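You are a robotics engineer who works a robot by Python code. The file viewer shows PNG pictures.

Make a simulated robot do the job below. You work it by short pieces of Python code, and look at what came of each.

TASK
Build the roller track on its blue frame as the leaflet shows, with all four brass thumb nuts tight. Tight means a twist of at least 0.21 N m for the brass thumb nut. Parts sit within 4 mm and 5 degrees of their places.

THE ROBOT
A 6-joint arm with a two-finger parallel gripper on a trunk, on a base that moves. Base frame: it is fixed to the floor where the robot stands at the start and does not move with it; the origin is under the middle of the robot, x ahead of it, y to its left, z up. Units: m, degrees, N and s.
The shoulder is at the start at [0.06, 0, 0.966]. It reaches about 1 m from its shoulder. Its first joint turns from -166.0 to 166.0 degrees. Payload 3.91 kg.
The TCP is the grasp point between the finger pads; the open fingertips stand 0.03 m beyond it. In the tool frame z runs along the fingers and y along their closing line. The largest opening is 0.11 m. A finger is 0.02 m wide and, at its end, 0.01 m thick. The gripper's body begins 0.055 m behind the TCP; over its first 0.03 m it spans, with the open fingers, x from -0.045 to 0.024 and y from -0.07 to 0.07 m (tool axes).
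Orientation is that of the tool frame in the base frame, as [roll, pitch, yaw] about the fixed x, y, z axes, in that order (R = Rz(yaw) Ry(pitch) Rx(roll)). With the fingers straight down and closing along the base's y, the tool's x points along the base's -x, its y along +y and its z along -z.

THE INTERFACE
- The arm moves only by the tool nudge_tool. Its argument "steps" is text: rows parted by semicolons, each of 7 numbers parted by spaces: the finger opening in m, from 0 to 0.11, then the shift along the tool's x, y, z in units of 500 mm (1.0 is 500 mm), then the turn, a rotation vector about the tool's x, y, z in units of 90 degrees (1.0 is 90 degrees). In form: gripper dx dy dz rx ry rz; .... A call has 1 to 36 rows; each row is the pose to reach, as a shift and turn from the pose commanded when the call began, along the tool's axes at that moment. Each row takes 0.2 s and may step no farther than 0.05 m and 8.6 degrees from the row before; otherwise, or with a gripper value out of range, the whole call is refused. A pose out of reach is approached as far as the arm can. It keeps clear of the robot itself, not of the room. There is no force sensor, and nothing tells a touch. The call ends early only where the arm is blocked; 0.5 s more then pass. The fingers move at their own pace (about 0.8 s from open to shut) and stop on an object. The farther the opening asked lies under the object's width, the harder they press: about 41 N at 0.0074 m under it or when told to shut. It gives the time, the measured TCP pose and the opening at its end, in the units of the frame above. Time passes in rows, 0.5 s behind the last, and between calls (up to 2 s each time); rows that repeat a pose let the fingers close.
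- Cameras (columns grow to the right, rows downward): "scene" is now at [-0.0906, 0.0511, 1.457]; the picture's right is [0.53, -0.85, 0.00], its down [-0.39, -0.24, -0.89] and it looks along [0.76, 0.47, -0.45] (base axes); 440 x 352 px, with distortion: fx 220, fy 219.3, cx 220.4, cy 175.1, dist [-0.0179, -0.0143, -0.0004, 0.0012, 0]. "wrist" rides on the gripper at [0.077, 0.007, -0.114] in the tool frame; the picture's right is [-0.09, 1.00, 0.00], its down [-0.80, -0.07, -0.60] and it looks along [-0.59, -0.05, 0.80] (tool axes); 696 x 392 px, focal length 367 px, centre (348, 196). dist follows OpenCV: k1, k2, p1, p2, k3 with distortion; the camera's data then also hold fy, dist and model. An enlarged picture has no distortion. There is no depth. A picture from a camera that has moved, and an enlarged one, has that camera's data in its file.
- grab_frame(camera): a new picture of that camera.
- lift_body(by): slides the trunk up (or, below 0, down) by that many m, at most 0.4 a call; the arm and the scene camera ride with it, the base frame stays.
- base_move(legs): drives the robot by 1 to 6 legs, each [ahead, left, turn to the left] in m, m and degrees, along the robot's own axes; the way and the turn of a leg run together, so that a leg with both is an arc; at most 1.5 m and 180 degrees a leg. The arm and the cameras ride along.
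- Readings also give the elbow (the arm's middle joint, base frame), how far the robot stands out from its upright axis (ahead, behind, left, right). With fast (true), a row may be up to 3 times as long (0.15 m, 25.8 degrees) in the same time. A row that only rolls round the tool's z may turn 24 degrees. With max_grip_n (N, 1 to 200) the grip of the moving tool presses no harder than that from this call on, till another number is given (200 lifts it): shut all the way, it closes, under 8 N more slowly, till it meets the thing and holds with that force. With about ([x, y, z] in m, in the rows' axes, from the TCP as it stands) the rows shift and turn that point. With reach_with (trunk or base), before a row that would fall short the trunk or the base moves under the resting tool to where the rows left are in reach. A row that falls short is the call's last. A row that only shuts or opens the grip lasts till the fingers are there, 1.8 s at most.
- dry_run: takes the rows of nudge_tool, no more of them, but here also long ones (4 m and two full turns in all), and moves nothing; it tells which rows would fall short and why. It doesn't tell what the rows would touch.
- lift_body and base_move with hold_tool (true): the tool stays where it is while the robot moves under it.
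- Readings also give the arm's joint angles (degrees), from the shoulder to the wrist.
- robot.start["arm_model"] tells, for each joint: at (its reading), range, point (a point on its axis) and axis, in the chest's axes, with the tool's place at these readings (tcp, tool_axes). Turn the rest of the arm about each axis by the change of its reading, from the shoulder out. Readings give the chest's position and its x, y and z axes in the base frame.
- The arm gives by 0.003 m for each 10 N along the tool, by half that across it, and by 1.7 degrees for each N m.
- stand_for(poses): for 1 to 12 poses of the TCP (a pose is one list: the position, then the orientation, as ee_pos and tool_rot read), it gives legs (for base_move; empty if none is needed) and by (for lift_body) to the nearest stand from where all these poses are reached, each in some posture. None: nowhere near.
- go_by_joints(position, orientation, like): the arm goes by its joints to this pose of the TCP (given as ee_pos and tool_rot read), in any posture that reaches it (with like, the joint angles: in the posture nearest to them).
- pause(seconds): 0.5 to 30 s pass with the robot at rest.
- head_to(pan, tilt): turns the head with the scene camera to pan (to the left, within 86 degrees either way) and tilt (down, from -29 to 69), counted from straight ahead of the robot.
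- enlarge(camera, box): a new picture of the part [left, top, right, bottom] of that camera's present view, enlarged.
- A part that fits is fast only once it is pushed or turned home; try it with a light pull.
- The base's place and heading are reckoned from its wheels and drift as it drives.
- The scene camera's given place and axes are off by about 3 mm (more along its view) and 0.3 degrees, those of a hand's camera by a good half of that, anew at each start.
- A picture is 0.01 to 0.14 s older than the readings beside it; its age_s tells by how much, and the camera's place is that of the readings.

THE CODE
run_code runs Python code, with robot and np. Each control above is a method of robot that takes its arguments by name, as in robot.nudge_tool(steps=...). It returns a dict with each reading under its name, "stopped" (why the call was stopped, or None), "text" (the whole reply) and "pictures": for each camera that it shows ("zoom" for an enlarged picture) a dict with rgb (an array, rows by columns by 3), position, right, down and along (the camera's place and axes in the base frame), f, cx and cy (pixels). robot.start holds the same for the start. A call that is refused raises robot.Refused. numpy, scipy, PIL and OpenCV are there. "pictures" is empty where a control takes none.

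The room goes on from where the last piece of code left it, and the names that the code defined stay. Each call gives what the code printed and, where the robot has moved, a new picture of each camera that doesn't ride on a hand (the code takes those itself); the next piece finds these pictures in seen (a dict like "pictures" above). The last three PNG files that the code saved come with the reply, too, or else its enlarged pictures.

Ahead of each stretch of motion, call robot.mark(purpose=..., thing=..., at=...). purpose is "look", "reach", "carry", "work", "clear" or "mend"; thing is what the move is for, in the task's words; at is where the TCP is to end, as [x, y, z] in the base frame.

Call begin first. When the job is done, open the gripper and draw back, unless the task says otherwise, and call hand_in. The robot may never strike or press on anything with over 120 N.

Request:
begin()

```text
The code runs in /workdir/runs/start0.
t: 0.0
ee_pos: [0.5203, 0.4988, 1.1464]
tool_rot: [-179.8, -0.1, 176.8]
gripper_width: 0.1099
joint angles: [-52.7, 55.3, 0.0, 10.4, 0.0, 114.3, 55.9]
elbow: [0.2576, 0.2608, 1.2519]
trunk travel left (down, up): [-0.38, 0.16]
robot x, y, heading: [0.0016, 0.0017, -0.1]
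stands out: [0.571, 0.28, 0.594, 0.28]
chest position: [0.0009, 0.0012, 0.9653]
chest axes: [[1.0, 0.0, -0.001], [0.0, 1.0, -0.0019], [0.001, 0.0019, 1.0]]
head pan, tilt: [31.8, 26.9]
at 0 s; pictures: scene
```

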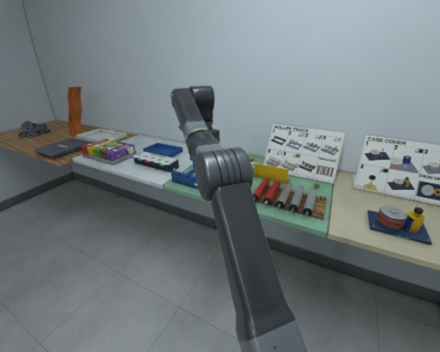

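```python
import numpy as np, json
from PIL import Image
print({k:(v if k!='pictures' else None) for k,v in robot.start.items()})
def save(p,name,scale=1):
    im=Image.fromarray(p['rgb'])
    if scale!=1: im=im.resize((int(im.width*scale),int(im.height*scale)),Image.LANCZOS)
    im.save(name)
r=robot.grab_frame(camera='wrist'); print(r['text']); w0=r['pictures']['wrist']; save(w0,'w0.png')
r=robot.enlarge(camera='scene',box=[255,115,355,195]); print(r['text']); z=r['pictures']['zoom']; print(z['rgb'].shape); save(z,'z0.png')
r=robot.enlarge(camera='scene',box=[150,130,350,240]); z=r['pictures']['zoom']; save(z,'z1.png')
```

```text
{'stopped': None, 'text': 't: 0.0\nee_pos: [0.5203, 0.4988, 1.1464]\ntool_rot: [-179.8, -0.1, 176.8]\ngripper_width: 0.1099\njoint angles: [-52.7, 55.3, 0.0, 10.4, 0.0, 114.3, 55.9]\nelbow: [0.2576, 0.2608, 1.2519]\ntrunk travel left (down, up): [-0.38, 0.16]\nrobot x, y, heading: [0.0016, 0.0017, -0.1]\nstands out: [0.571, 0.28, 0.594, 0.28]\nchest position: [0.0009, 0.0012, 0.9653]\nchest axes: [[1.0, 0.0, -0.001], [0.0, 1.0, -0.0019], [0.001, 0.0019, 1.0]]\nhead pan, tilt: [31.8, 26.9]', 't': 0.0, 'ee_pos': [0.5203, 0.4988, 1.1464], 'tool_rot': [-179.8, -0.1, 176.8], 'gripper_width': 0.1099, 'joint angles': [-52.7, 55.3, 0.0, 10.4, 0.0, 114.3, 55.9], 'elbow': [0.2576, 0.2608, 1.2519], 'trunk travel left (down, up)': [-0.38, 0.16], 'robot x, y, heading': [0.0016, 0.0017, -0.1], 'stands out': [0.571, 0.28, 0.594, 0.28], 'chest position': [0.0009, 0.0012, 0.9653], 'chest axes': [[1.0, 0.0, -0.001], [0.0, 1.0, -0.0019], [0.001, 0.0019, 1.0]], 'head pan, tilt': [31.8, 26.9], 'pictures': None, 'arm_model': {'at': [-52.73, 55.28, 0.0, 10.42, 0.03, 114.25, 55.91], 'range': [[-164.0, 164.0], [-84.0, 118.0], [0.0, 0.0], [2.0, 152.0], [-164.0, 164.0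], [-115.0, 115.0], [-172.0, 172.0]], 'point': [[0.0592, -0.0015, -0.1798], [0.059, -0.0019, 0.0002], [0.1231, 0.0824, 0.0739], [0.2555, 0.2562, 0.2869], [0.3315, 0.3561, 0.289], [0.5183, 0.4941, 0.3901], [0.5184, 0.4943, 0.3201]], 'axis': [[0.001, 0.0019, -1.0], [-0.7958, 0.6055, 0.0003], [0.0, 0.0, 0.0], [-0.7958, 0.6055, 0.0003], [0.5515, 0.7245, 0.4134], [-0.7959, 0.6054, 0.0008], [0.0011, 0.0028, -1.0]], 'slides': [False, False, False, False, False, False, False], 'tcp': [0.5186, 0.4947, 0.1851], 'tool_axes': [[-0.9985, 0.0553, -0.0009], [0.0553, 0.9985, 0.0028], [0.0011, 0.0028, -1.0]]}}
taken
4.33 times; it has an f, cx and cy of its own
(351, 440, 3)
at 0 s; pictures: w0.png, z0.png, z1.png
```

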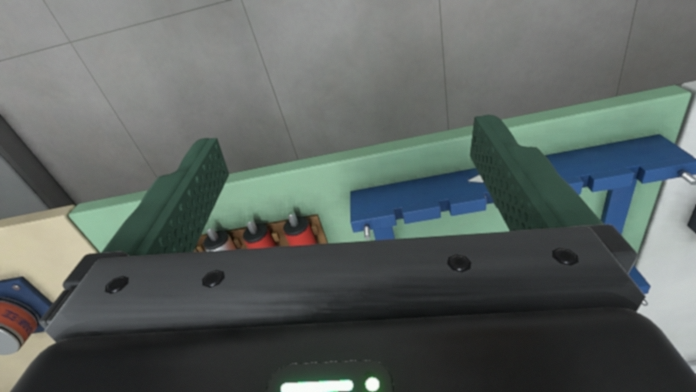

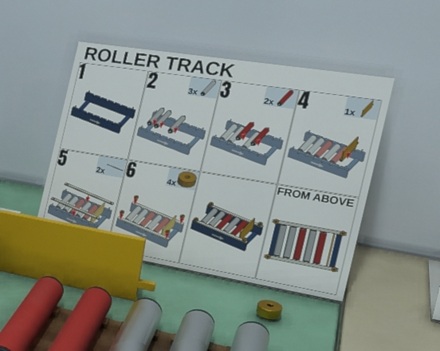

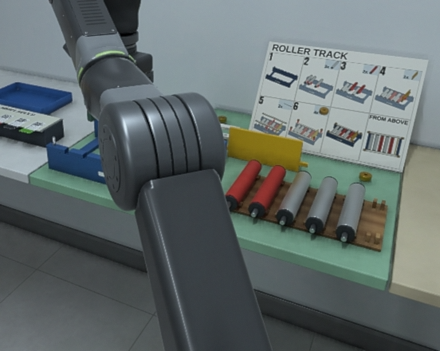

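```python
def zoom(box,name,cam='scene',scale=2):
    r=robot.enlarge(camera=cam,box=box); z=r['pictures']['zoom']; save(z,name,scale); return z
zoom([265,125,310,161],'a.png')
zoom([300,128,345,164],'b.png')
zoom([262,143,307,179],'c.png')
```

```text
at 0 s; pictures: a.png, b.png, c.png
```

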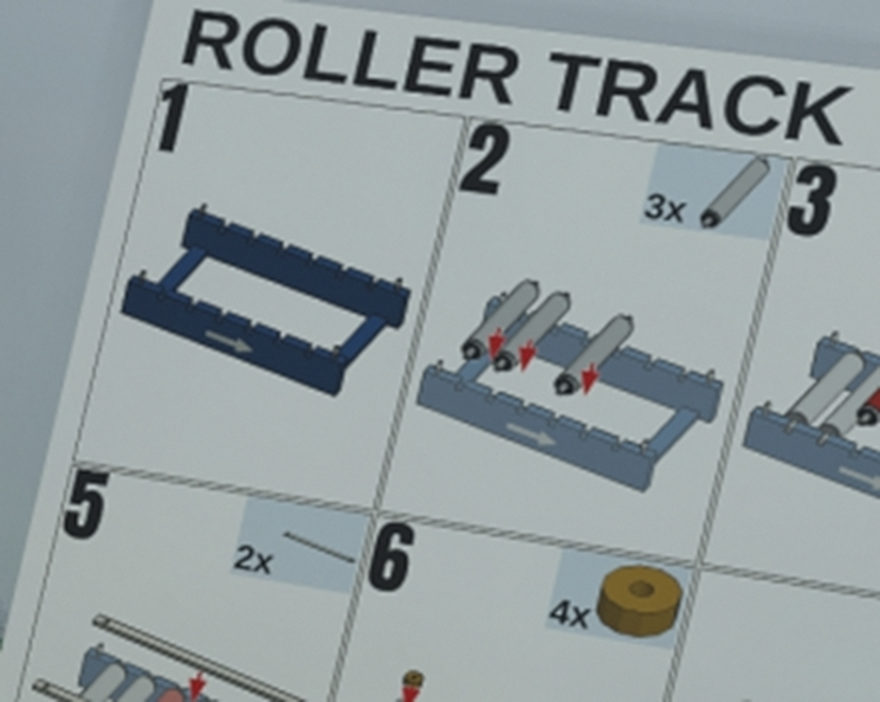

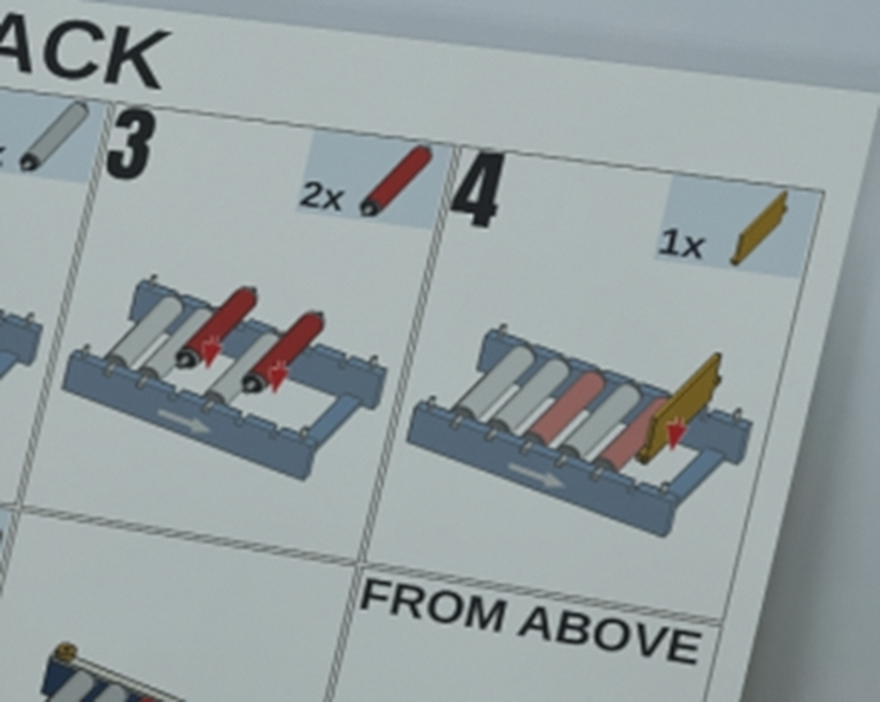

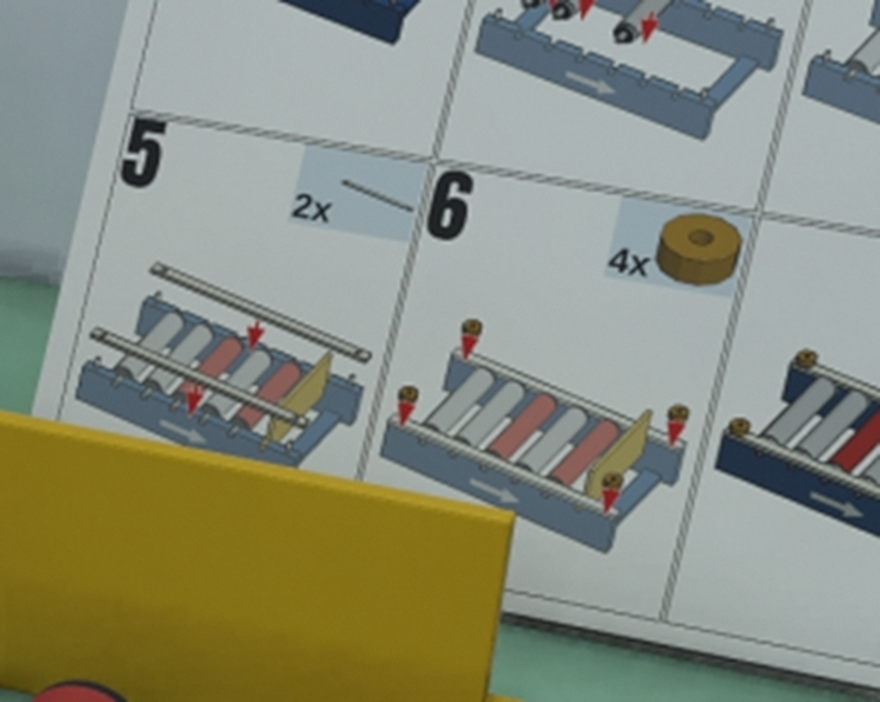

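```python
zoom([295,148,340,184],'a.png')
zoom([250,160,330,224],'b.png')
zoom([150,140,223,198],'c.png')
```

```text
at 0 s; pictures: a.png, b.png, c.png
```

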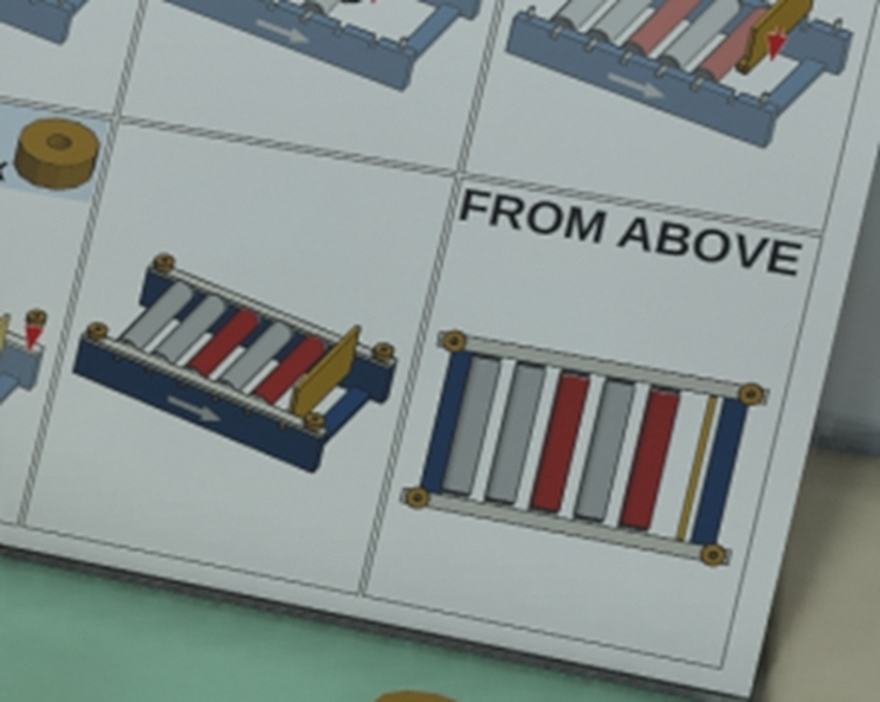

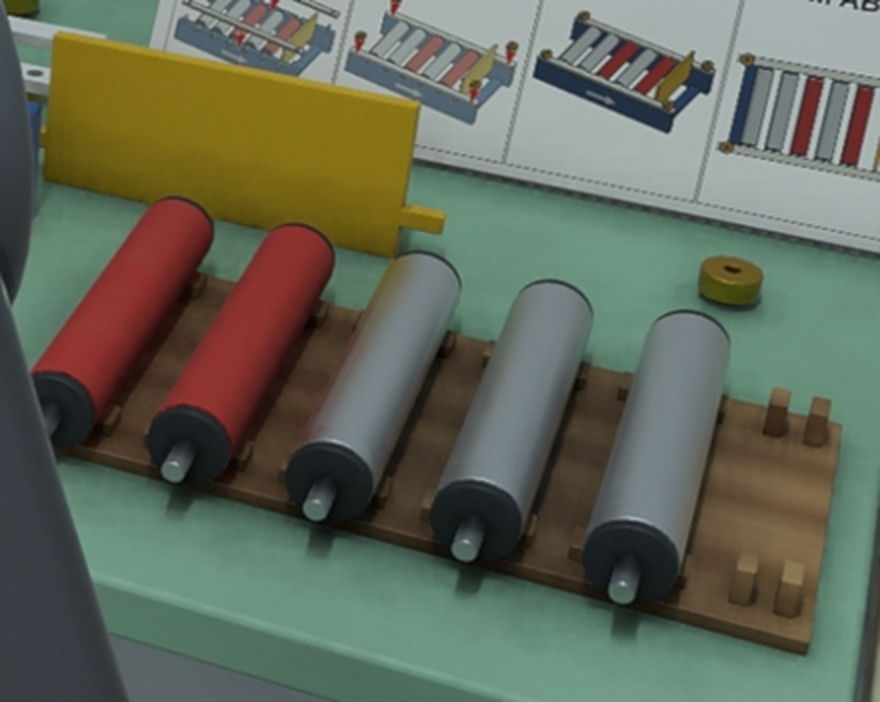

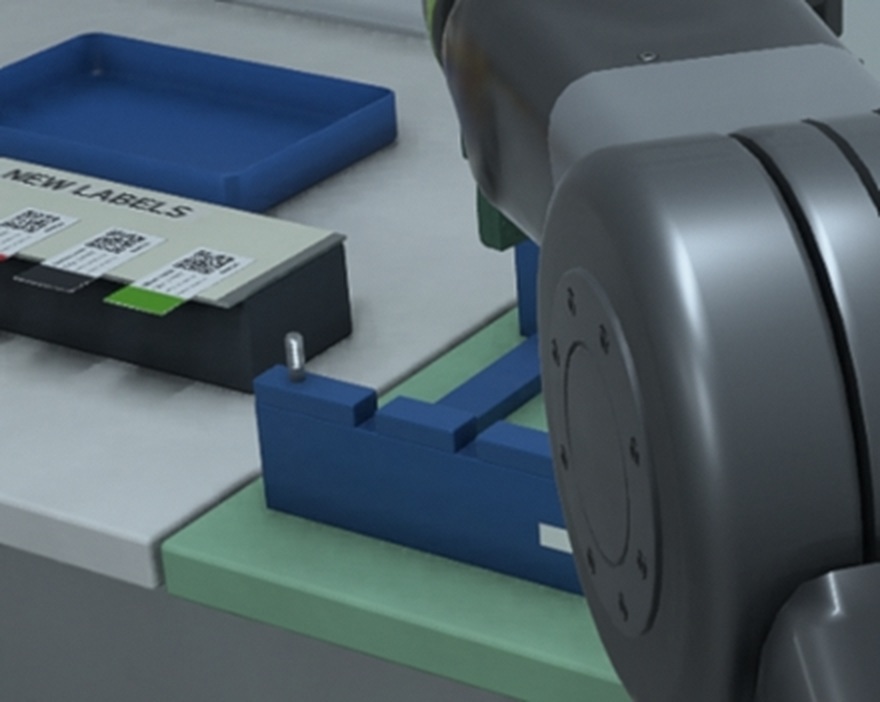

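```python
import cv2
from scipy.spatial.transform import Rotation as Rot
def ray(p,u,v):
    fx=p['f']; fy=p.get('fy',fx) or fx
    if p.get('dist') is not None:
        K=np.array([[fx,0,p['cx']],[0,fy,p['cy']],[0,0,1.]])
        x,y=cv2.undistortPoints(np.array([[[u,v]]],float),K,np.array(p['dist'],float))[0,0]
    else: x,y=(u-p['cx'])/fx,(v-p['cy'])/fy
    d=x*np.array(p['right'])+y*np.array(p['down'])+np.array(p['along'])
    return np.array(p['position'],float),d/np.linalg.norm(d)
def hit(p,u,v,z):
    o,d=ray(p,u,v); return o+d*(z-o[2])/d[2]
def tri(*obs):
    A=np.zeros((3,3));b=np.zeros(3);R=[]
    for p,u,v in obs:
        o,d=ray(p,u,v); M=np.eye(3)-np.outer(d,d); A+=M;b+=M@o;R.append((o,M))
    X=np.linalg.solve(A,b); return X,[float(np.linalg.norm(M@(X-o))) for o,M in R]
def proj(p,X):
    X=np.atleast_2d(X)-np.array(p['position'])
    c=np.stack([X@np.array(p['right']),X@np.array(p['down']),X@np.array(p['along'])],1)
    fx=p['f']; fy=p.get('fy',fx) or fx
    if p.get('dist') is not None:
        K=np.array([[fx,0,p['cx']],[0,fy,p['cy']],[0,0,1.]])
        return cv2.projectPoints(c,np.zeros(3),np.zeros(3),K,np.array(p['dist'],float))[0][:,0]
    return np.stack([p['cx']+fx*c[:,0]/c[:,2],p['cy']+fy*c[:,1]/c[:,2]],1)
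np.set_printoptions(precision=4,suppress=True)
print({k:v for k,v in w0.items() if k!='rgb'})
zA=zoom([150,140,223,198],'a.png')
print({k:v for k,v in zA.items() if k!='rgb'})
zW1=zoom([580,70,696,200],'b.png','wrist')
print({k:v for k,v in zW1.items() if k!='rgb'},zW1['rgb'].shape)
zW2=zoom([180,160,420,270],'c.png','wrist')
print(zW2['rgb'].shape)
```

```text
{'position': array([0.4447, 0.5107, 1.2614]), 'right': array([0.1425, 0.9898, 0.0002]), 'down': array([ 0.7962, -0.1148,  0.5941]), 'along': array([ 0.5881, -0.0845, -0.8044]), 'f': 367.2, 'cx': 348.0, 'cy': 196.0, 'age_s': 0.046}
{'position': array([-0.0906,  0.0511,  1.457 ]), 'right': array([ 0.5266, -0.8501,  0.0011]), 'down': array([-0.3856, -0.24  , -0.8909]), 'along': array([ 0.7577,  0.4687, -0.4541]), 'f': 1320.6, 'cx': 424.3, 'cy': 212.2, 'age_s': 0.038}
{'position': array([0.4447, 0.5107, 1.2614]), 'right': array([0.1425, 0.9898, 0.0002]), 'down': array([ 0.7962, -0.1148,  0.5941]), 'along': array([ 0.5881, -0.0845, -0.8044]), 'f': 1107.2, 'cx': -353.4, 'cy': 379.9, 'age_s': 0.046} (392, 696, 3)
(392, 696, 3)
at 0 s; pictures: a.png, b.png, c.png
```

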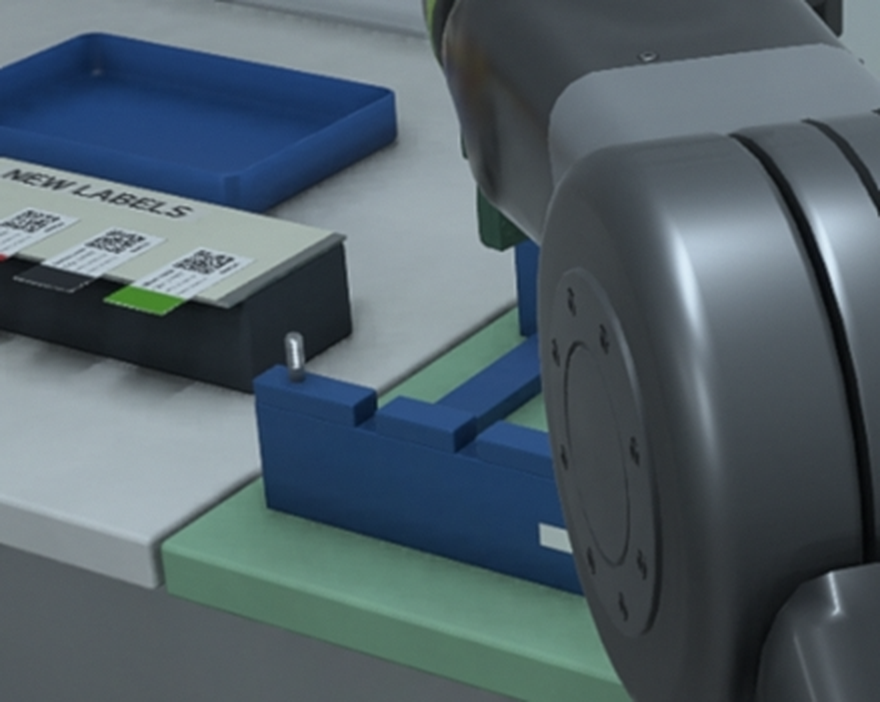

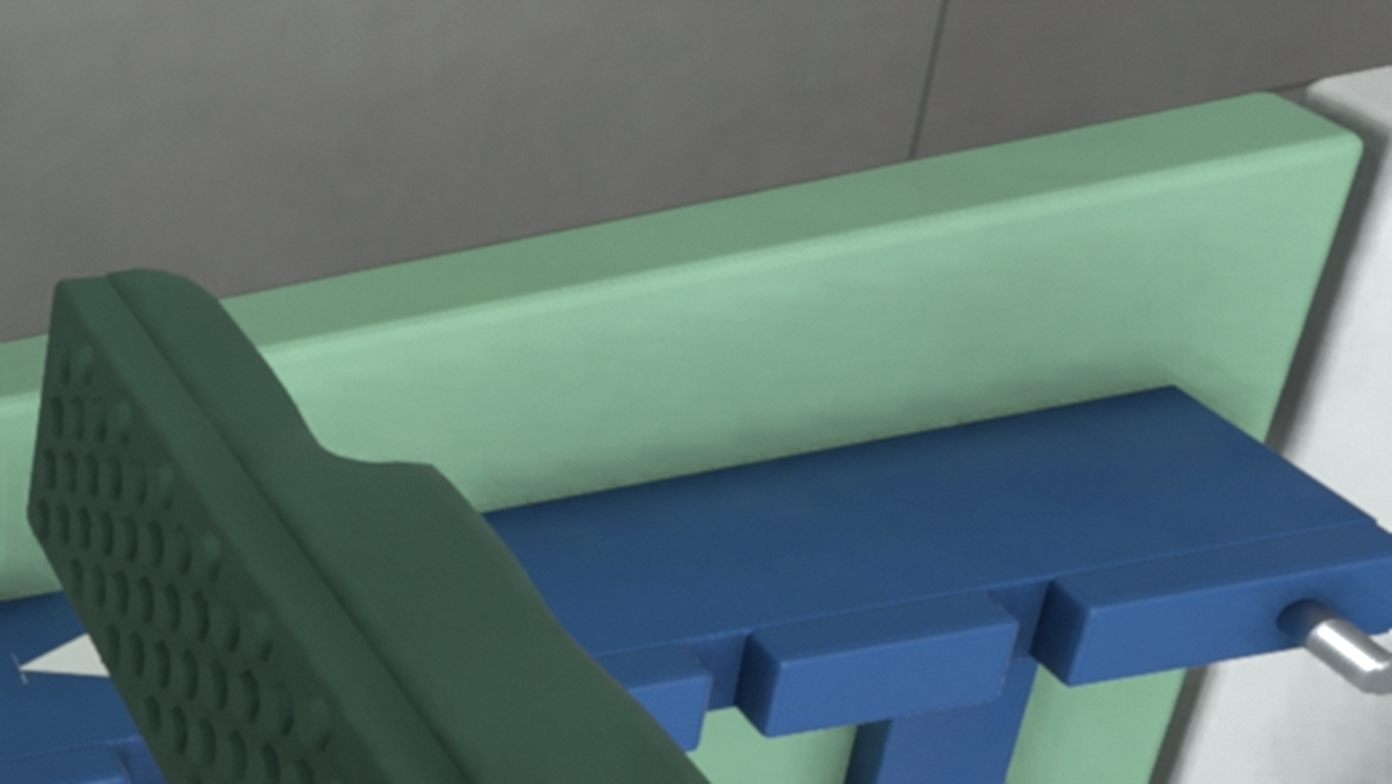

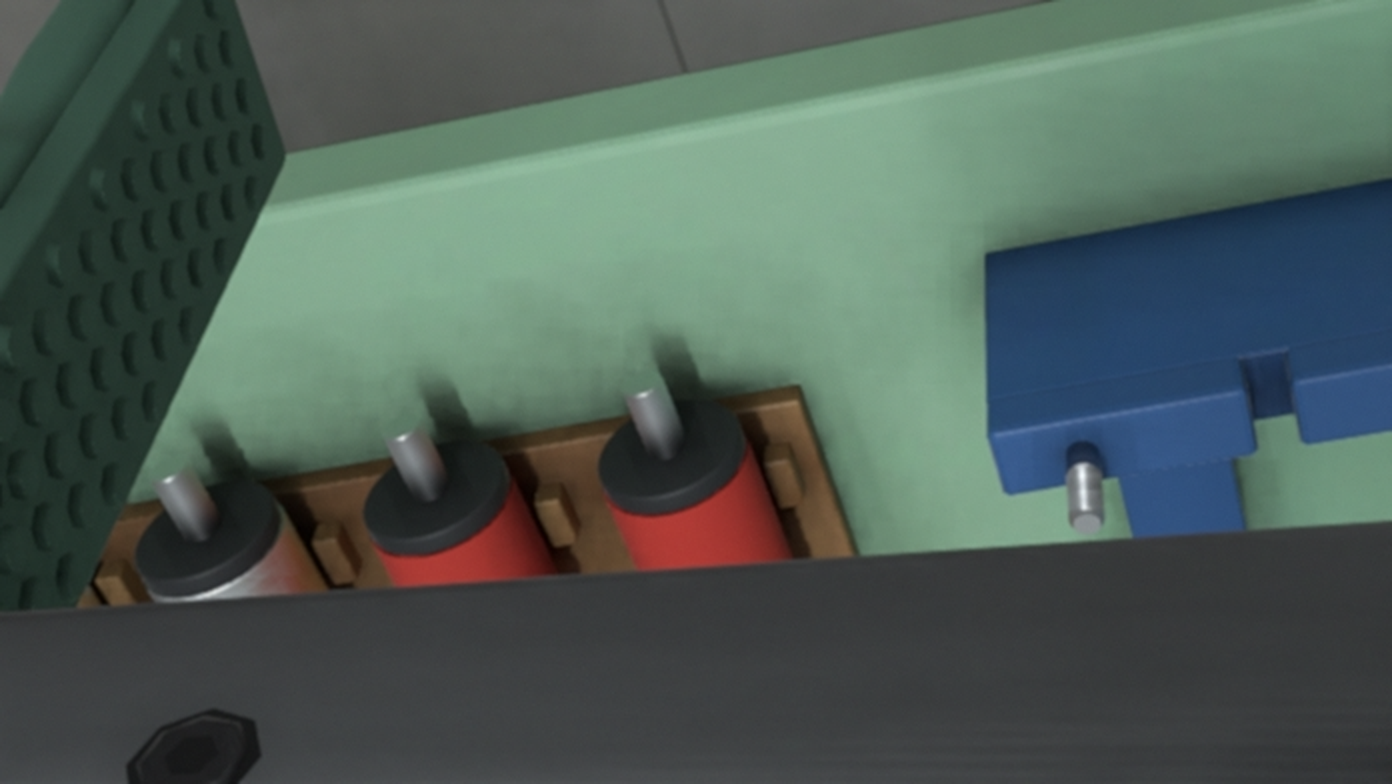

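```python
def H(p,u,v,s=2): return (p,u/s,v/s)
print(tri(H(zA,268,508),H(zW1,1173,385)))
print(tri(H(zA,163,543),H(zW1,1362,140)))
print(tri(H(zA,296,378),H(zW1,1300,618)))
print(tri(H(zA,294,335),H(zW1,1380,675)))
zB=zoom([250,160,330,224],'b.png')
print(tri(H(zB,173,470),H(zW2,405,438)))
print(tri(H(zB,316,508),H(zW2,175,480)))
```

```text
(array([0.7078, 0.8695, 0.8455]), [0.0023662737444971075, 0.0023662737444974337])
(array([0.6585, 0.8895, 0.8435]), [0.0027756648270573355, 0.0027756648270572956])
(array([0.7173, 0.8506, 0.9155]), [0.0030518125909348767, 0.0030518125909349135])
(array([0.7113, 0.8434, 0.9418]), [0.002853124407221323, 0.002853124407221247])
(array([0.7608, 0.3249, 0.8658]), [0.00022371985433925092, 0.000223719854339052])
(array([0.7674, 0.2633, 0.8644]), [0.00012155814448724613, 0.00012155814448713644])
at 0 s; pictures: b.png
```

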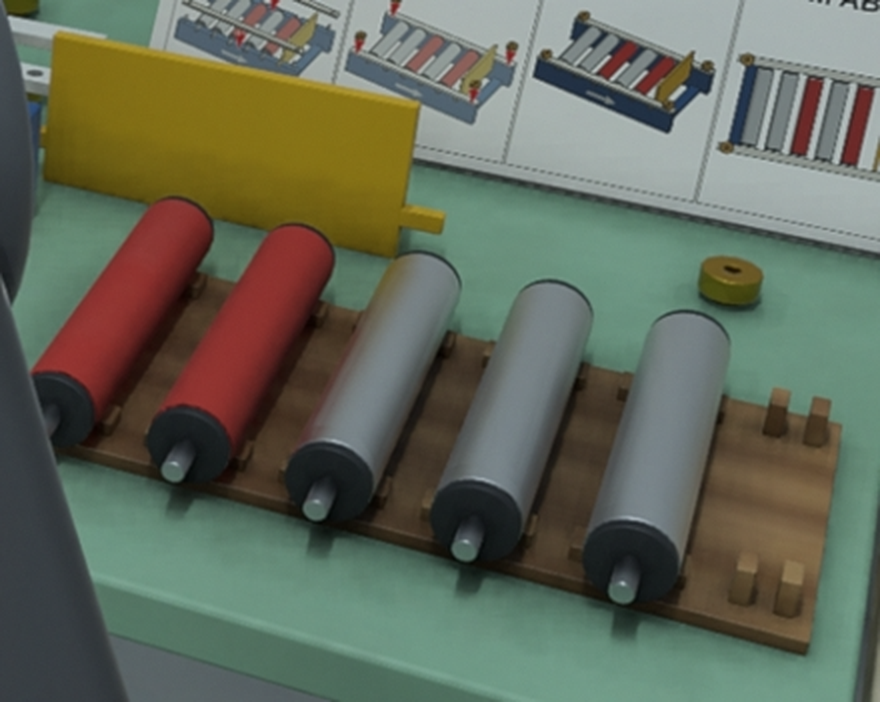

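```python
zt=0.84
S0=robot.start['pictures']['scene']
print({k:v for k,v in S0.items() if k!='rgb'})
print('edge', hit(w0,691,93,zt), hit(w0,70,213,zt), hit(*H(zW2,270,222),zt), hit(*H(zW2,1380,8),zt))
print('frame bottom', hit(*H(zW1,1173,385),zt), hit(*H(zW2,987,255),zt))
print('stud r', hit(*H(zW2,1085,458),0.91))
print('nut',hit(*H(zB,732,270),zt+0.014))
print('stop',hit(*H(zB,45,180),zt),hit(*H(zB,398,255),zt))
print('tray',hit(*H(zB,808,645),zt+.006),hit(*H(zB,842,424),zt+.006),hit(*H(zW2,800,388),zt+.006))
print('leaflet',hit(*H(zB,430,165),zt),hit(*H(zB,870,255),zt))
print('corner', hit(S0,326,234,zt), hit(S0,338,172,zt))
zoom([200,130,273,188],'a.png')
zoom([130,80,240,168],'b.png')
zoom([0,0,440,352],'c.png')
```

```text
{'position': array([-0.0906,  0.0511,  1.457 ]), 'right': array([ 0.5266, -0.8501,  0.0011]), 'down': array([-0.3856, -0.24  , -0.8909]), 'along': array([ 0.7577,  0.4687, -0.4541]), 'f': 220.0, 'cx': 220.4, 'cy': 175.1, 'fy': 219.3, 'dist': array([-0.0179, -0.0143, -0.0004,  0.0012,  0.    ]), 'model': 'radial', 'age_s': 0.038}
edge [0.6608 0.8893 0.84  ] [0.7251 0.0556 0.84  ] [0.7108 0.301  0.84  ] [0.6901 0.5675 0.84  ]
frame bottom [0.7122 0.8717 0.84  ] [0.7452 0.4706 0.84  ]
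stud r [0.7524 0.4909 0.91  ]
nut [1.0994 0.1541 0.854 ]
stop [1.0313 0.5044 0.84  ] [1.0505 0.31   0.84  ]
tray [0.8065 0.0699 0.846 ] [0.9888 0.0839 0.846 ] [0.775  0.4189 0.846 ]
leaflet [1.1642 0.3259 0.84  ] [1.1827 0.0974 0.84  ]
corner [0.7158 0.0455 0.84  ] [1.3728 0.073  0.84  ]
at 0 s; pictures: a.png, b.png, c.png
```

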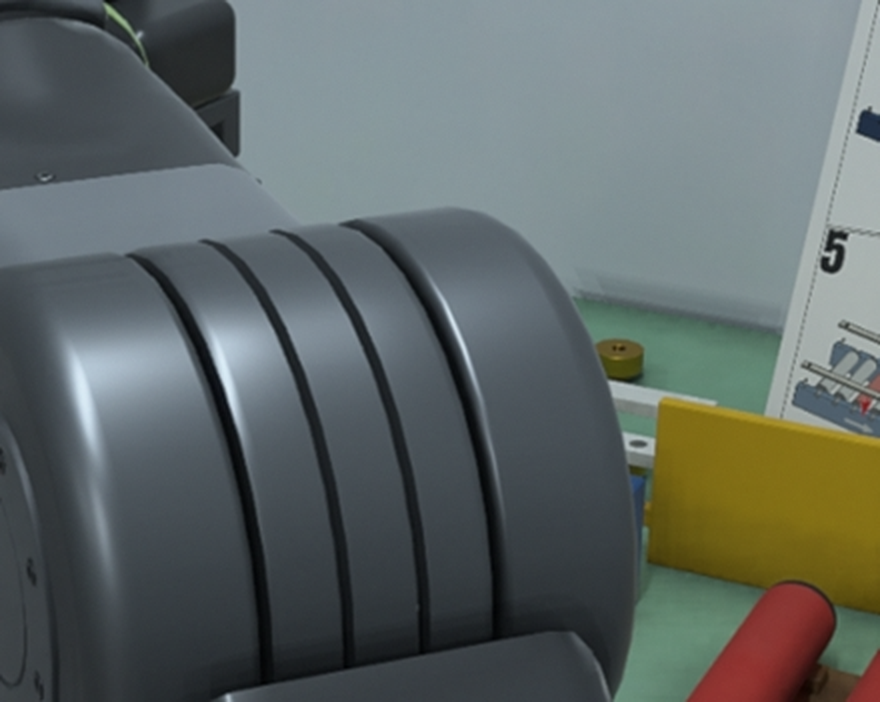

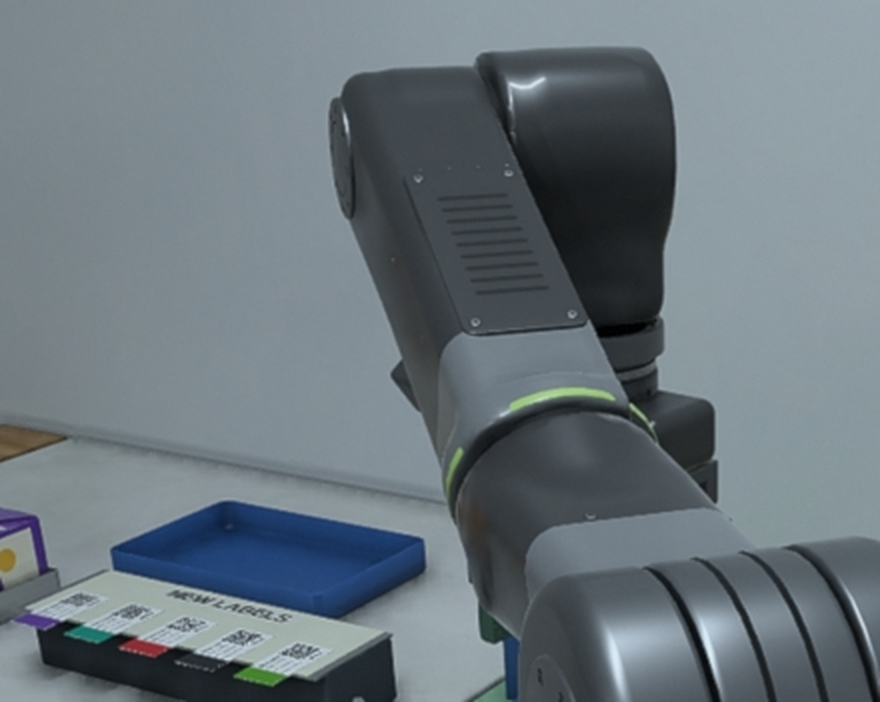

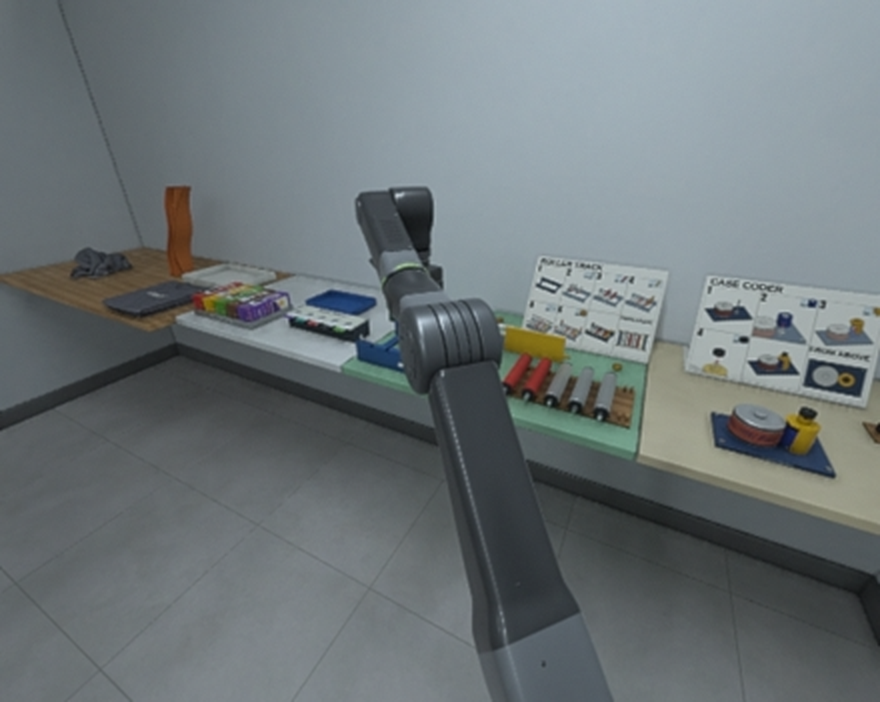

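```python
zC=zoom([200,130,273,188],'a.png')
print('nut2',hit(*H(zC,620,347),zt+0.014),'strip end',hit(*H(zC,715,405),zt+0.008),'strip hole',hit(*H(zC,638,443),zt+0.008), 'wall', hit(*H(zC,700,318),zt))
poses=[[0.87,0.14,0.88,180,0,-175.6],[0.87,0.14,1.05,180,0,-175.6],[1.10,0.154,0.875,180,0,-175.6],[1.2,0.68,0.875,180,0,-175.6],[0.72,0.85,0.95,180,0,-175.6],[0.75,0.49,0.95,180,0,-175.6],[0.94,0.87,0.95,180,0,-175.6],[1.1,0.75,1.0,180,0,-175.6]]
r=robot.stand_for(poses=poses); print(r['text'])
```

```text
nut2 [1.2502 0.6222 0.854 ] strip end [1.2143 0.5467 0.848 ] strip hole [1.1442 0.5624 0.848 ] wall [1.3498 0.6129 0.84  ]
legs: [[0.6, 0.375, 0.0]]
by: 0.0
at 0 s; pictures: scene, a.png
```

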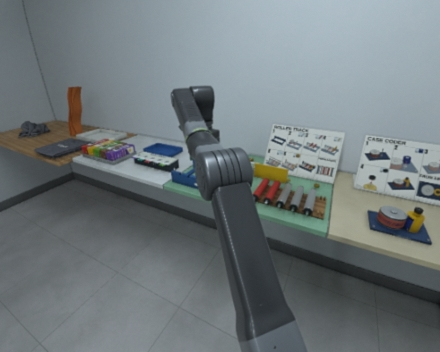

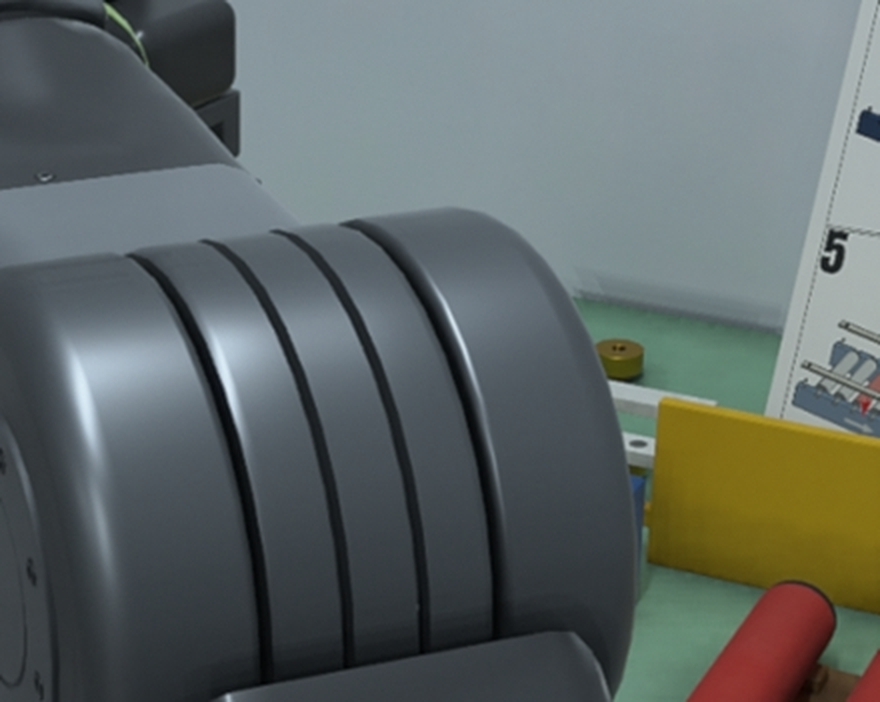

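```python
AM=robot.start['arm_model']
q0=np.array(AM['at']);PT=np.array(AM['point']);AX=np.array(AM['axis']);RG=np.array(AM['range'])
T0=np.array(AM['tcp']);R0=np.array(AM['tool_axes']).T
def fk(q,pts=False):
    R=np.eye(3);t=np.zeros(3);P=[]
    for i in range(7):
        P.append(R@PT[i]+t)
        if i==2: continue
        Ri=Rot.from_rotvec(AX[i]/np.linalg.norm(AX[i])*np.radians(q[i]-q0[i])).as_matrix()
        t=R@(PT[i]-Ri@PT[i])+t; R=R@Ri
    if pts: return np.array(P+[R@T0+t])
    return R@T0+t,R@R0
from scipy.optimize import least_squares
idx=[0,1,3,4,5,6]
def ik(p,R,qs=None):
    qs=q0.copy() if qs is None else np.array(qs,float)
    def f(x):
        q=qs.copy();q[idx]=x;pp,RR=fk(q)
        return np.r_[(pp-p)*10,Rot.from_matrix(RR@R.T).as_rotvec()]
    s=least_squares(f,np.clip(qs[idx],RG[idx,0]+.1,RG[idx,1]-.1),bounds=(RG[idx,0],RG[idx,1]))
    q=qs.copy();q[idx]=s.x;return q,np.linalg.norm(s.fun)
def RPY(r,p,y): return Rot.from_euler('xyz',[r,p,y],degrees=True).as_matrix()
def Rz(a): return RPY(0,0,a)
def DOWN(a,tilt=0): return RPY(180,0,180+a)@RPY(0,tilt,0)
th=4.4
for (bu,bv,cz) in [(0.42,0.45,1.05),(0.48,0.45,1.05),(0.52,0.45,1.05)]:
    B=Rz(th)@np.array([bu,bv,0])+[0,0,cz]; print('stand',B)
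    for P in [[0.87,0.14,0.88],[0.87,0.14,1.05],[1.10,0.154,0.875],[1.25,0.62,0.875],[1.25,0.62,1.0],[0.72,0.85,0.95],[0.75,0.49,0.95],[0.94,0.87,0.95],[1.19,0.75,0.87]]:
        q,e=ik(Rz(-th)@(np.array(P)-B),DOWN(0),[0,30,0,70,0,80,0]);print(P,q.round(0),round(e,3))
```

```text
stand [0.3842 0.4809 1.05  ]
[0.87, 0.14, 0.88] [ 36.  51.   0.  80.  -0.  49. -36.] 0.0
[0.87, 0.14, 1.05] [ 36.  37.   0.  72.  -0.  71. -36.] 0.0
[1.1, 0.154, 0.875] [ 26.  73.   0.  32.  -0.  75. -26.] 0.0
[1.25, 0.62, 0.875] [-10.  87.   0.   2.  -1.  85.  10.] 0.123
[1.25, 0.62, 1.0] [-10.  78.   0.   2.  -1.  90.  10.] 0.185
[0.72, 0.85, 0.95] [-57.  36.   0.  94.  -0.  49.  57.] 0.0
[0.75, 0.49, 0.95] [ -9.  22.   0. 119.  -0.  39.   9.] 0.0
[0.94, 0.87, 0.95] [-39.  54.   0.  60.  -0.  66.  39.] 0.0
[1.19, 0.75, 0.87] [-20.  87.   0.   2.  -0.  90.  20.] 0.011
stand [0.4441 0.4855 1.05  ]
[0.87, 0.14, 0.88] [ 41.  48.   0.  88.  -0.  45. -40.] 0.0
[0.87, 0.14, 1.05] [ 40.  32.   0.  80.  -0.  67. -40.] 0.0
[1.1, 0.154, 0.875] [ 28.  66.   0.  48.  -0.  66. -28.] 0.0
[1.25, 0.62, 0.875] [-11.  78.   0.  22.  -0.  80.  11.] 0.0
[1.25, 0.62, 1.0] [-11.  72.   0.  14.  -0.  94.  11.] 0.0
[0.72, 0.85, 0.95] [-64.  33.   0. 101.   0.  46.  64.] 0.0
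[0.75, 0.49, 0.95] [-11.  16.   0. 129.  -0.  35.  11.] 0.0
[0.94, 0.87, 0.95] [-43.  48.   0.  71.  -0.  61.  43.] 0.0
[1.19, 0.75, 0.87] [-22.  74.   0.  32.  -0.  75.  22.] 0.0
stand [0.4839 0.4886 1.05  ]
[0.87, 0.14, 0.88] [ 44.  46.   0.  93.  -0.  42. -44.] 0.0
[0.87, 0.14, 1.05] [ 44.  29.   0.  85.  -0.  66. -44.] 0.0
[1.1, 0.154, 0.875] [ 30.  62.   0.  57.  -0.  61. -30.] 0.0
[1.25, 0.62, 0.875] [-11.  71.   0.  37.  -0.  72.  11.] 0.0
[1.25, 0.62, 1.0] [-11.  63.   0.  32.  -0.  85.  11.] 0.0
[0.72, 0.85, 0.95] [-69.  31.   0. 104.   0.  45.  69.] 0.0
[0.75, 0.49, 0.95] [-14.  12.   0. 135.  -0.  34.  14.] 0.0
[0.94, 0.87, 0.95] [-46.  45.   0.  78.  -0.  58.  46.] 0.0
[1.19, 0.75, 0.87] [-23.  68.   0.  44.  -0.  68.  23.] 0.0
at 0 s; pictures: none, as the robot has not moved
```

```python
robot.mark(purpose='look',thing='roller track parts on the bench',at=[0.52,0.499,1.146])
r=robot.head_to(pan=0,tilt=54); print(r['text'])
zoom([0,0,440,352],'c.png')
```

```text
t: 1.4
ee_pos: [0.5205, 0.499, 1.1462]
tool_rot: [-179.8, -0.1, 176.8]
gripper_width: 0.1099
joint angles: [-52.7, 55.5, 0.0, 10.1, 0.0, 114.5, 55.9]
elbow: [0.2575, 0.2582, 1.251]
trunk travel left (down, up): [-0.38, 0.16]
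robot x, y, heading: [0.0016, 0.0017, -0.1]
stands out: [0.572, 0.28, 0.595, 0.28]
chest position: [0.0009, 0.0011, 0.9653]
chest axes: [[1.0, 0.0, -0.0011], [0.0, 1.0, -0.0019], [0.0011, 0.0019, 1.0]]
head pan, tilt: [0.1, 54.1]
at 1 s; pictures: scene, c.png
```

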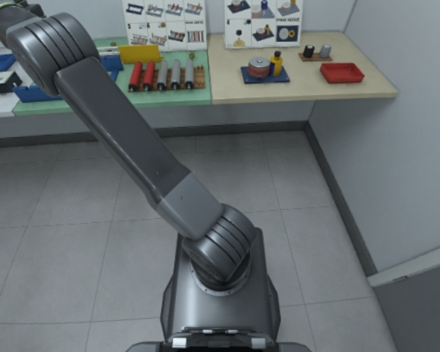

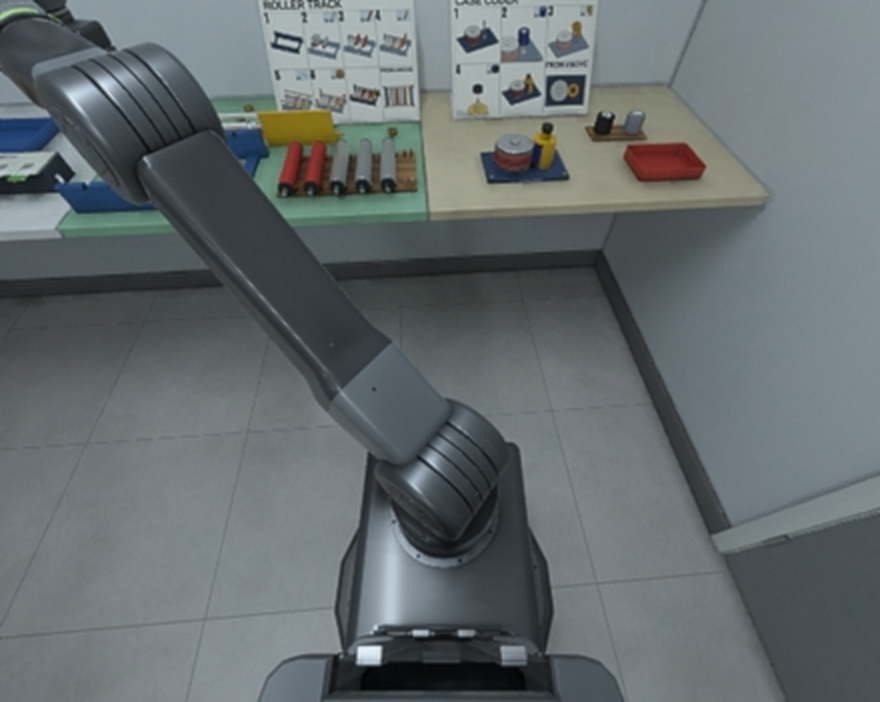

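```python
S1=seen['scene']; print({k:v for k,v in S1.items() if k!='rgb'})
for z in (0.786,0.75,0.7): print(hit(S1,257,222,z),hit(S1,184,227,z))
print('edge',hit(S1,214,106,zt),hit(S1,31,114,zt),hit(S1,383,99,zt))
zD=zoom([100,35,173,93],'a.png')
zE=zoom([20,70,93,128],'b.png')
zF=zoom([135,50,215,114],'c.png')
```

```text
{'position': array([-0.0954,  0.0028,  1.4173]), 'right': array([ 0.001 , -1.    ,  0.0019]), 'down': array([-0.8103, -0.0019, -0.586 ]), 'along': array([ 0.586 , -0.001 , -0.8103]), 'f': 220.0, 'cx': 220.4, 'cy': 175.1, 'fy': 219.3, 'dist': array([-0.0179, -0.0143, -0.0004,  0.0012,  0.    ]), 'model': 'radial', 'age_s': 0.035}
[ 0.1831 -0.1105  0.786 ] [0.1663 0.1121 0.786 ]
[ 0.199 -0.117  0.75 ] [0.1812 0.1184 0.75  ]
[ 0.221  -0.1259  0.7   ] [0.2019 0.127  0.7   ]
edge [0.6816 0.0294 0.84  ] [0.6369 0.7973 0.84  ] [ 0.7411 -0.7175  0.84  ]
at 1 s; pictures: a.png, b.png, c.png
```

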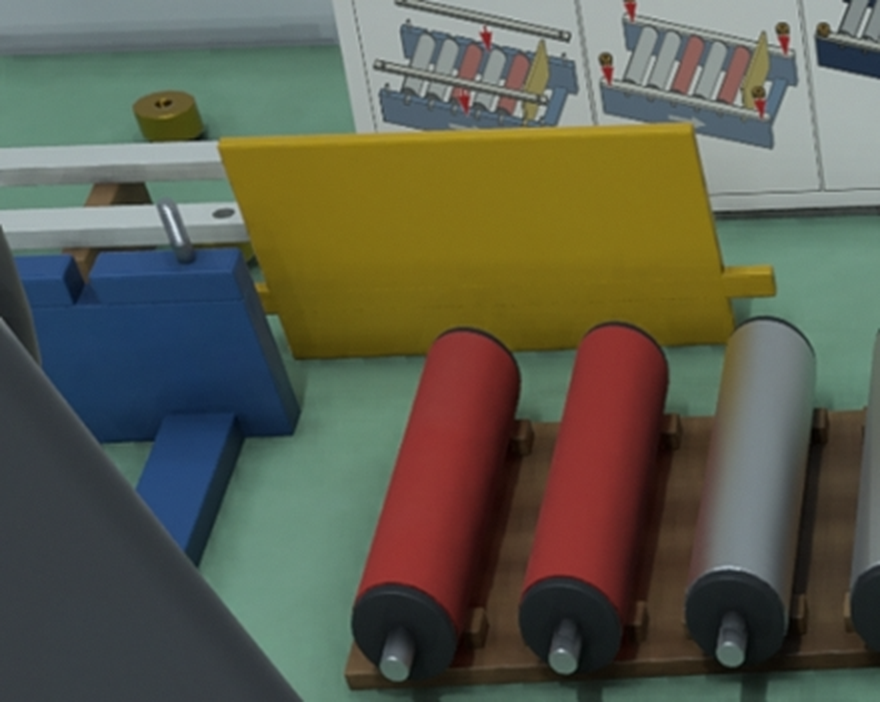

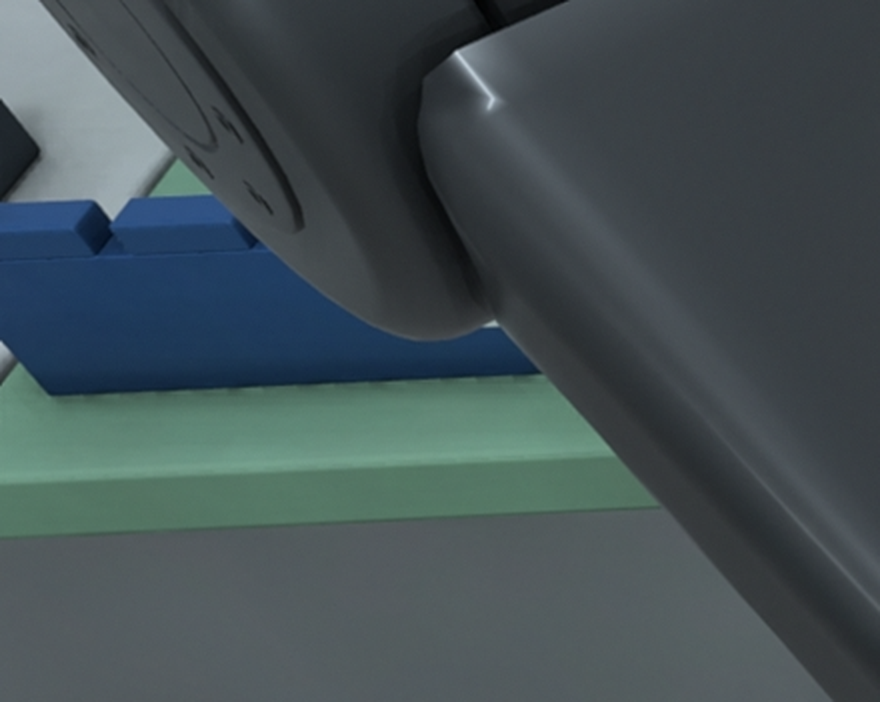

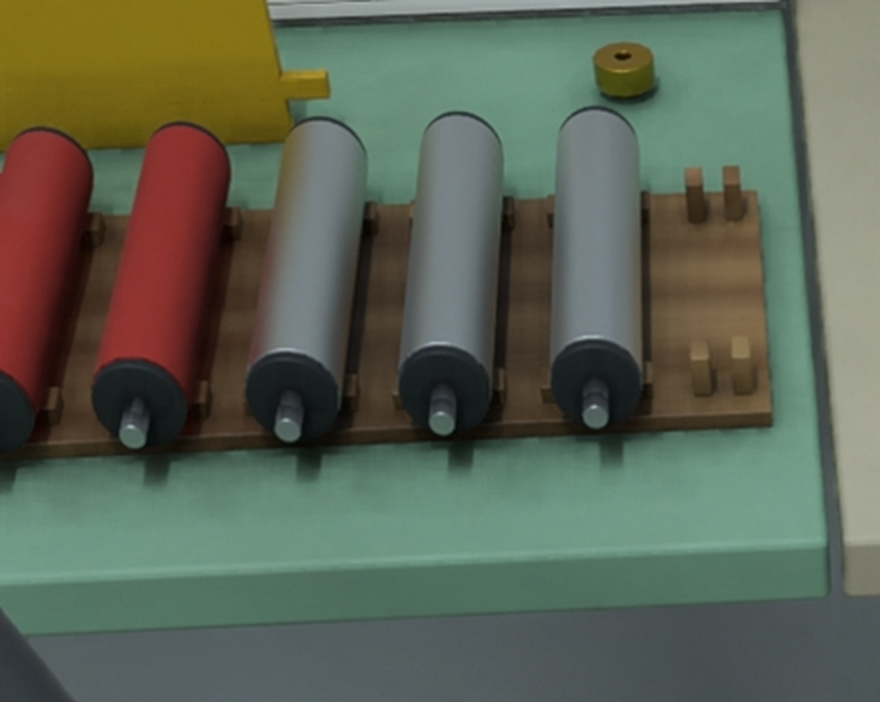

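```python
e1=hit(*H(zE,0,478),zt);e2=hit(*H(zF,820,541),zt);print(e1,e2,np.degrees(np.arctan2(-(e1-e2)[0],(e1-e2)[1])),Rz(-4.4)@e1,Rz(-4.4)@e2)
robot.mark(purpose='reach',thing='grey roller',at=[0.925,1.02,1.276])
r=robot.lift_body(by=0.13); print(r['text'])
r=robot.base_move(legs=[[0.455,0.47,4.5]]); print(r['text'])
```

```text
[0.6631 0.8701 0.84  ] [0.7293 0.0473 0.84  ] 4.594389890134851 [0.7279 0.8167 0.84  ] [ 0.7307 -0.0088  0.84  ]
t: 3.4
ee_pos: [0.5217, 0.4992, 1.2767]
tool_rot: [-179.8, -0.1, 176.8]
gripper_width: 0.1099
joint angles: [-52.7, 55.3, 0.0, 10.6, 0.0, 114.2, 55.9]
elbow: [0.2576, 0.2587, 1.3818]
trunk travel left (down, up): [-0.511, 0.029]
robot x, y, heading: [0.0016, 0.0017, -0.1]
stands out: [0.572, 0.28, 0.595, 0.28]
chest position: [0.0006, 0.0028, 1.0953]
chest axes: [[1.0, 0.0, -0.0011], [0.0, 1.0, -0.002], [0.0011, 0.002, 1.0]]
head pan, tilt: [0.0, 54.1]
t: 7.4
ee_pos: [0.9136, 1.021, 1.2769]
tool_rot: [-179.8, -0.1, -178.7]
gripper_width: 0.1099
joint angles: [-52.7, 55.4, 0.0, 10.4, 0.0, 114.3, 55.9]
elbow: [0.6676, 0.7596, 1.381]
trunk travel left (down, up): [-0.511, 0.029]
robot x, y, heading: [0.4348, 0.4833, 4.4]
stands out: [0.572, 0.28, 0.595, 0.28]
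chest position: [0.4332, 0.4843, 1.0966]
chest axes: [[0.997, 0.0775, -0.0012], [-0.0775, 0.997, -0.0021], [0.001, 0.0022, 1.0]]
head pan, tilt: [0.1, 54.1]
at 7 s; pictures: scene
```

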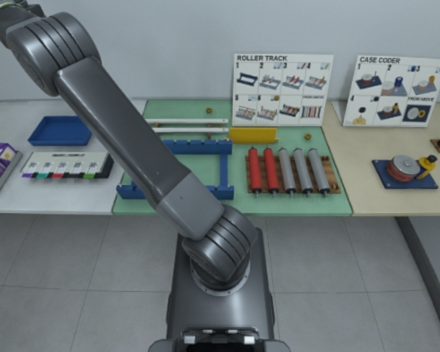

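```python
S2=seen['scene']
st=r
zG=zoom([145,95,245,175],'a.png')
zH=zoom([185,95,258,153],'b.png')
zI=zoom([175,140,255,204],'c.png')
```

```text
at 7 s; pictures: a.png, b.png, c.png
```

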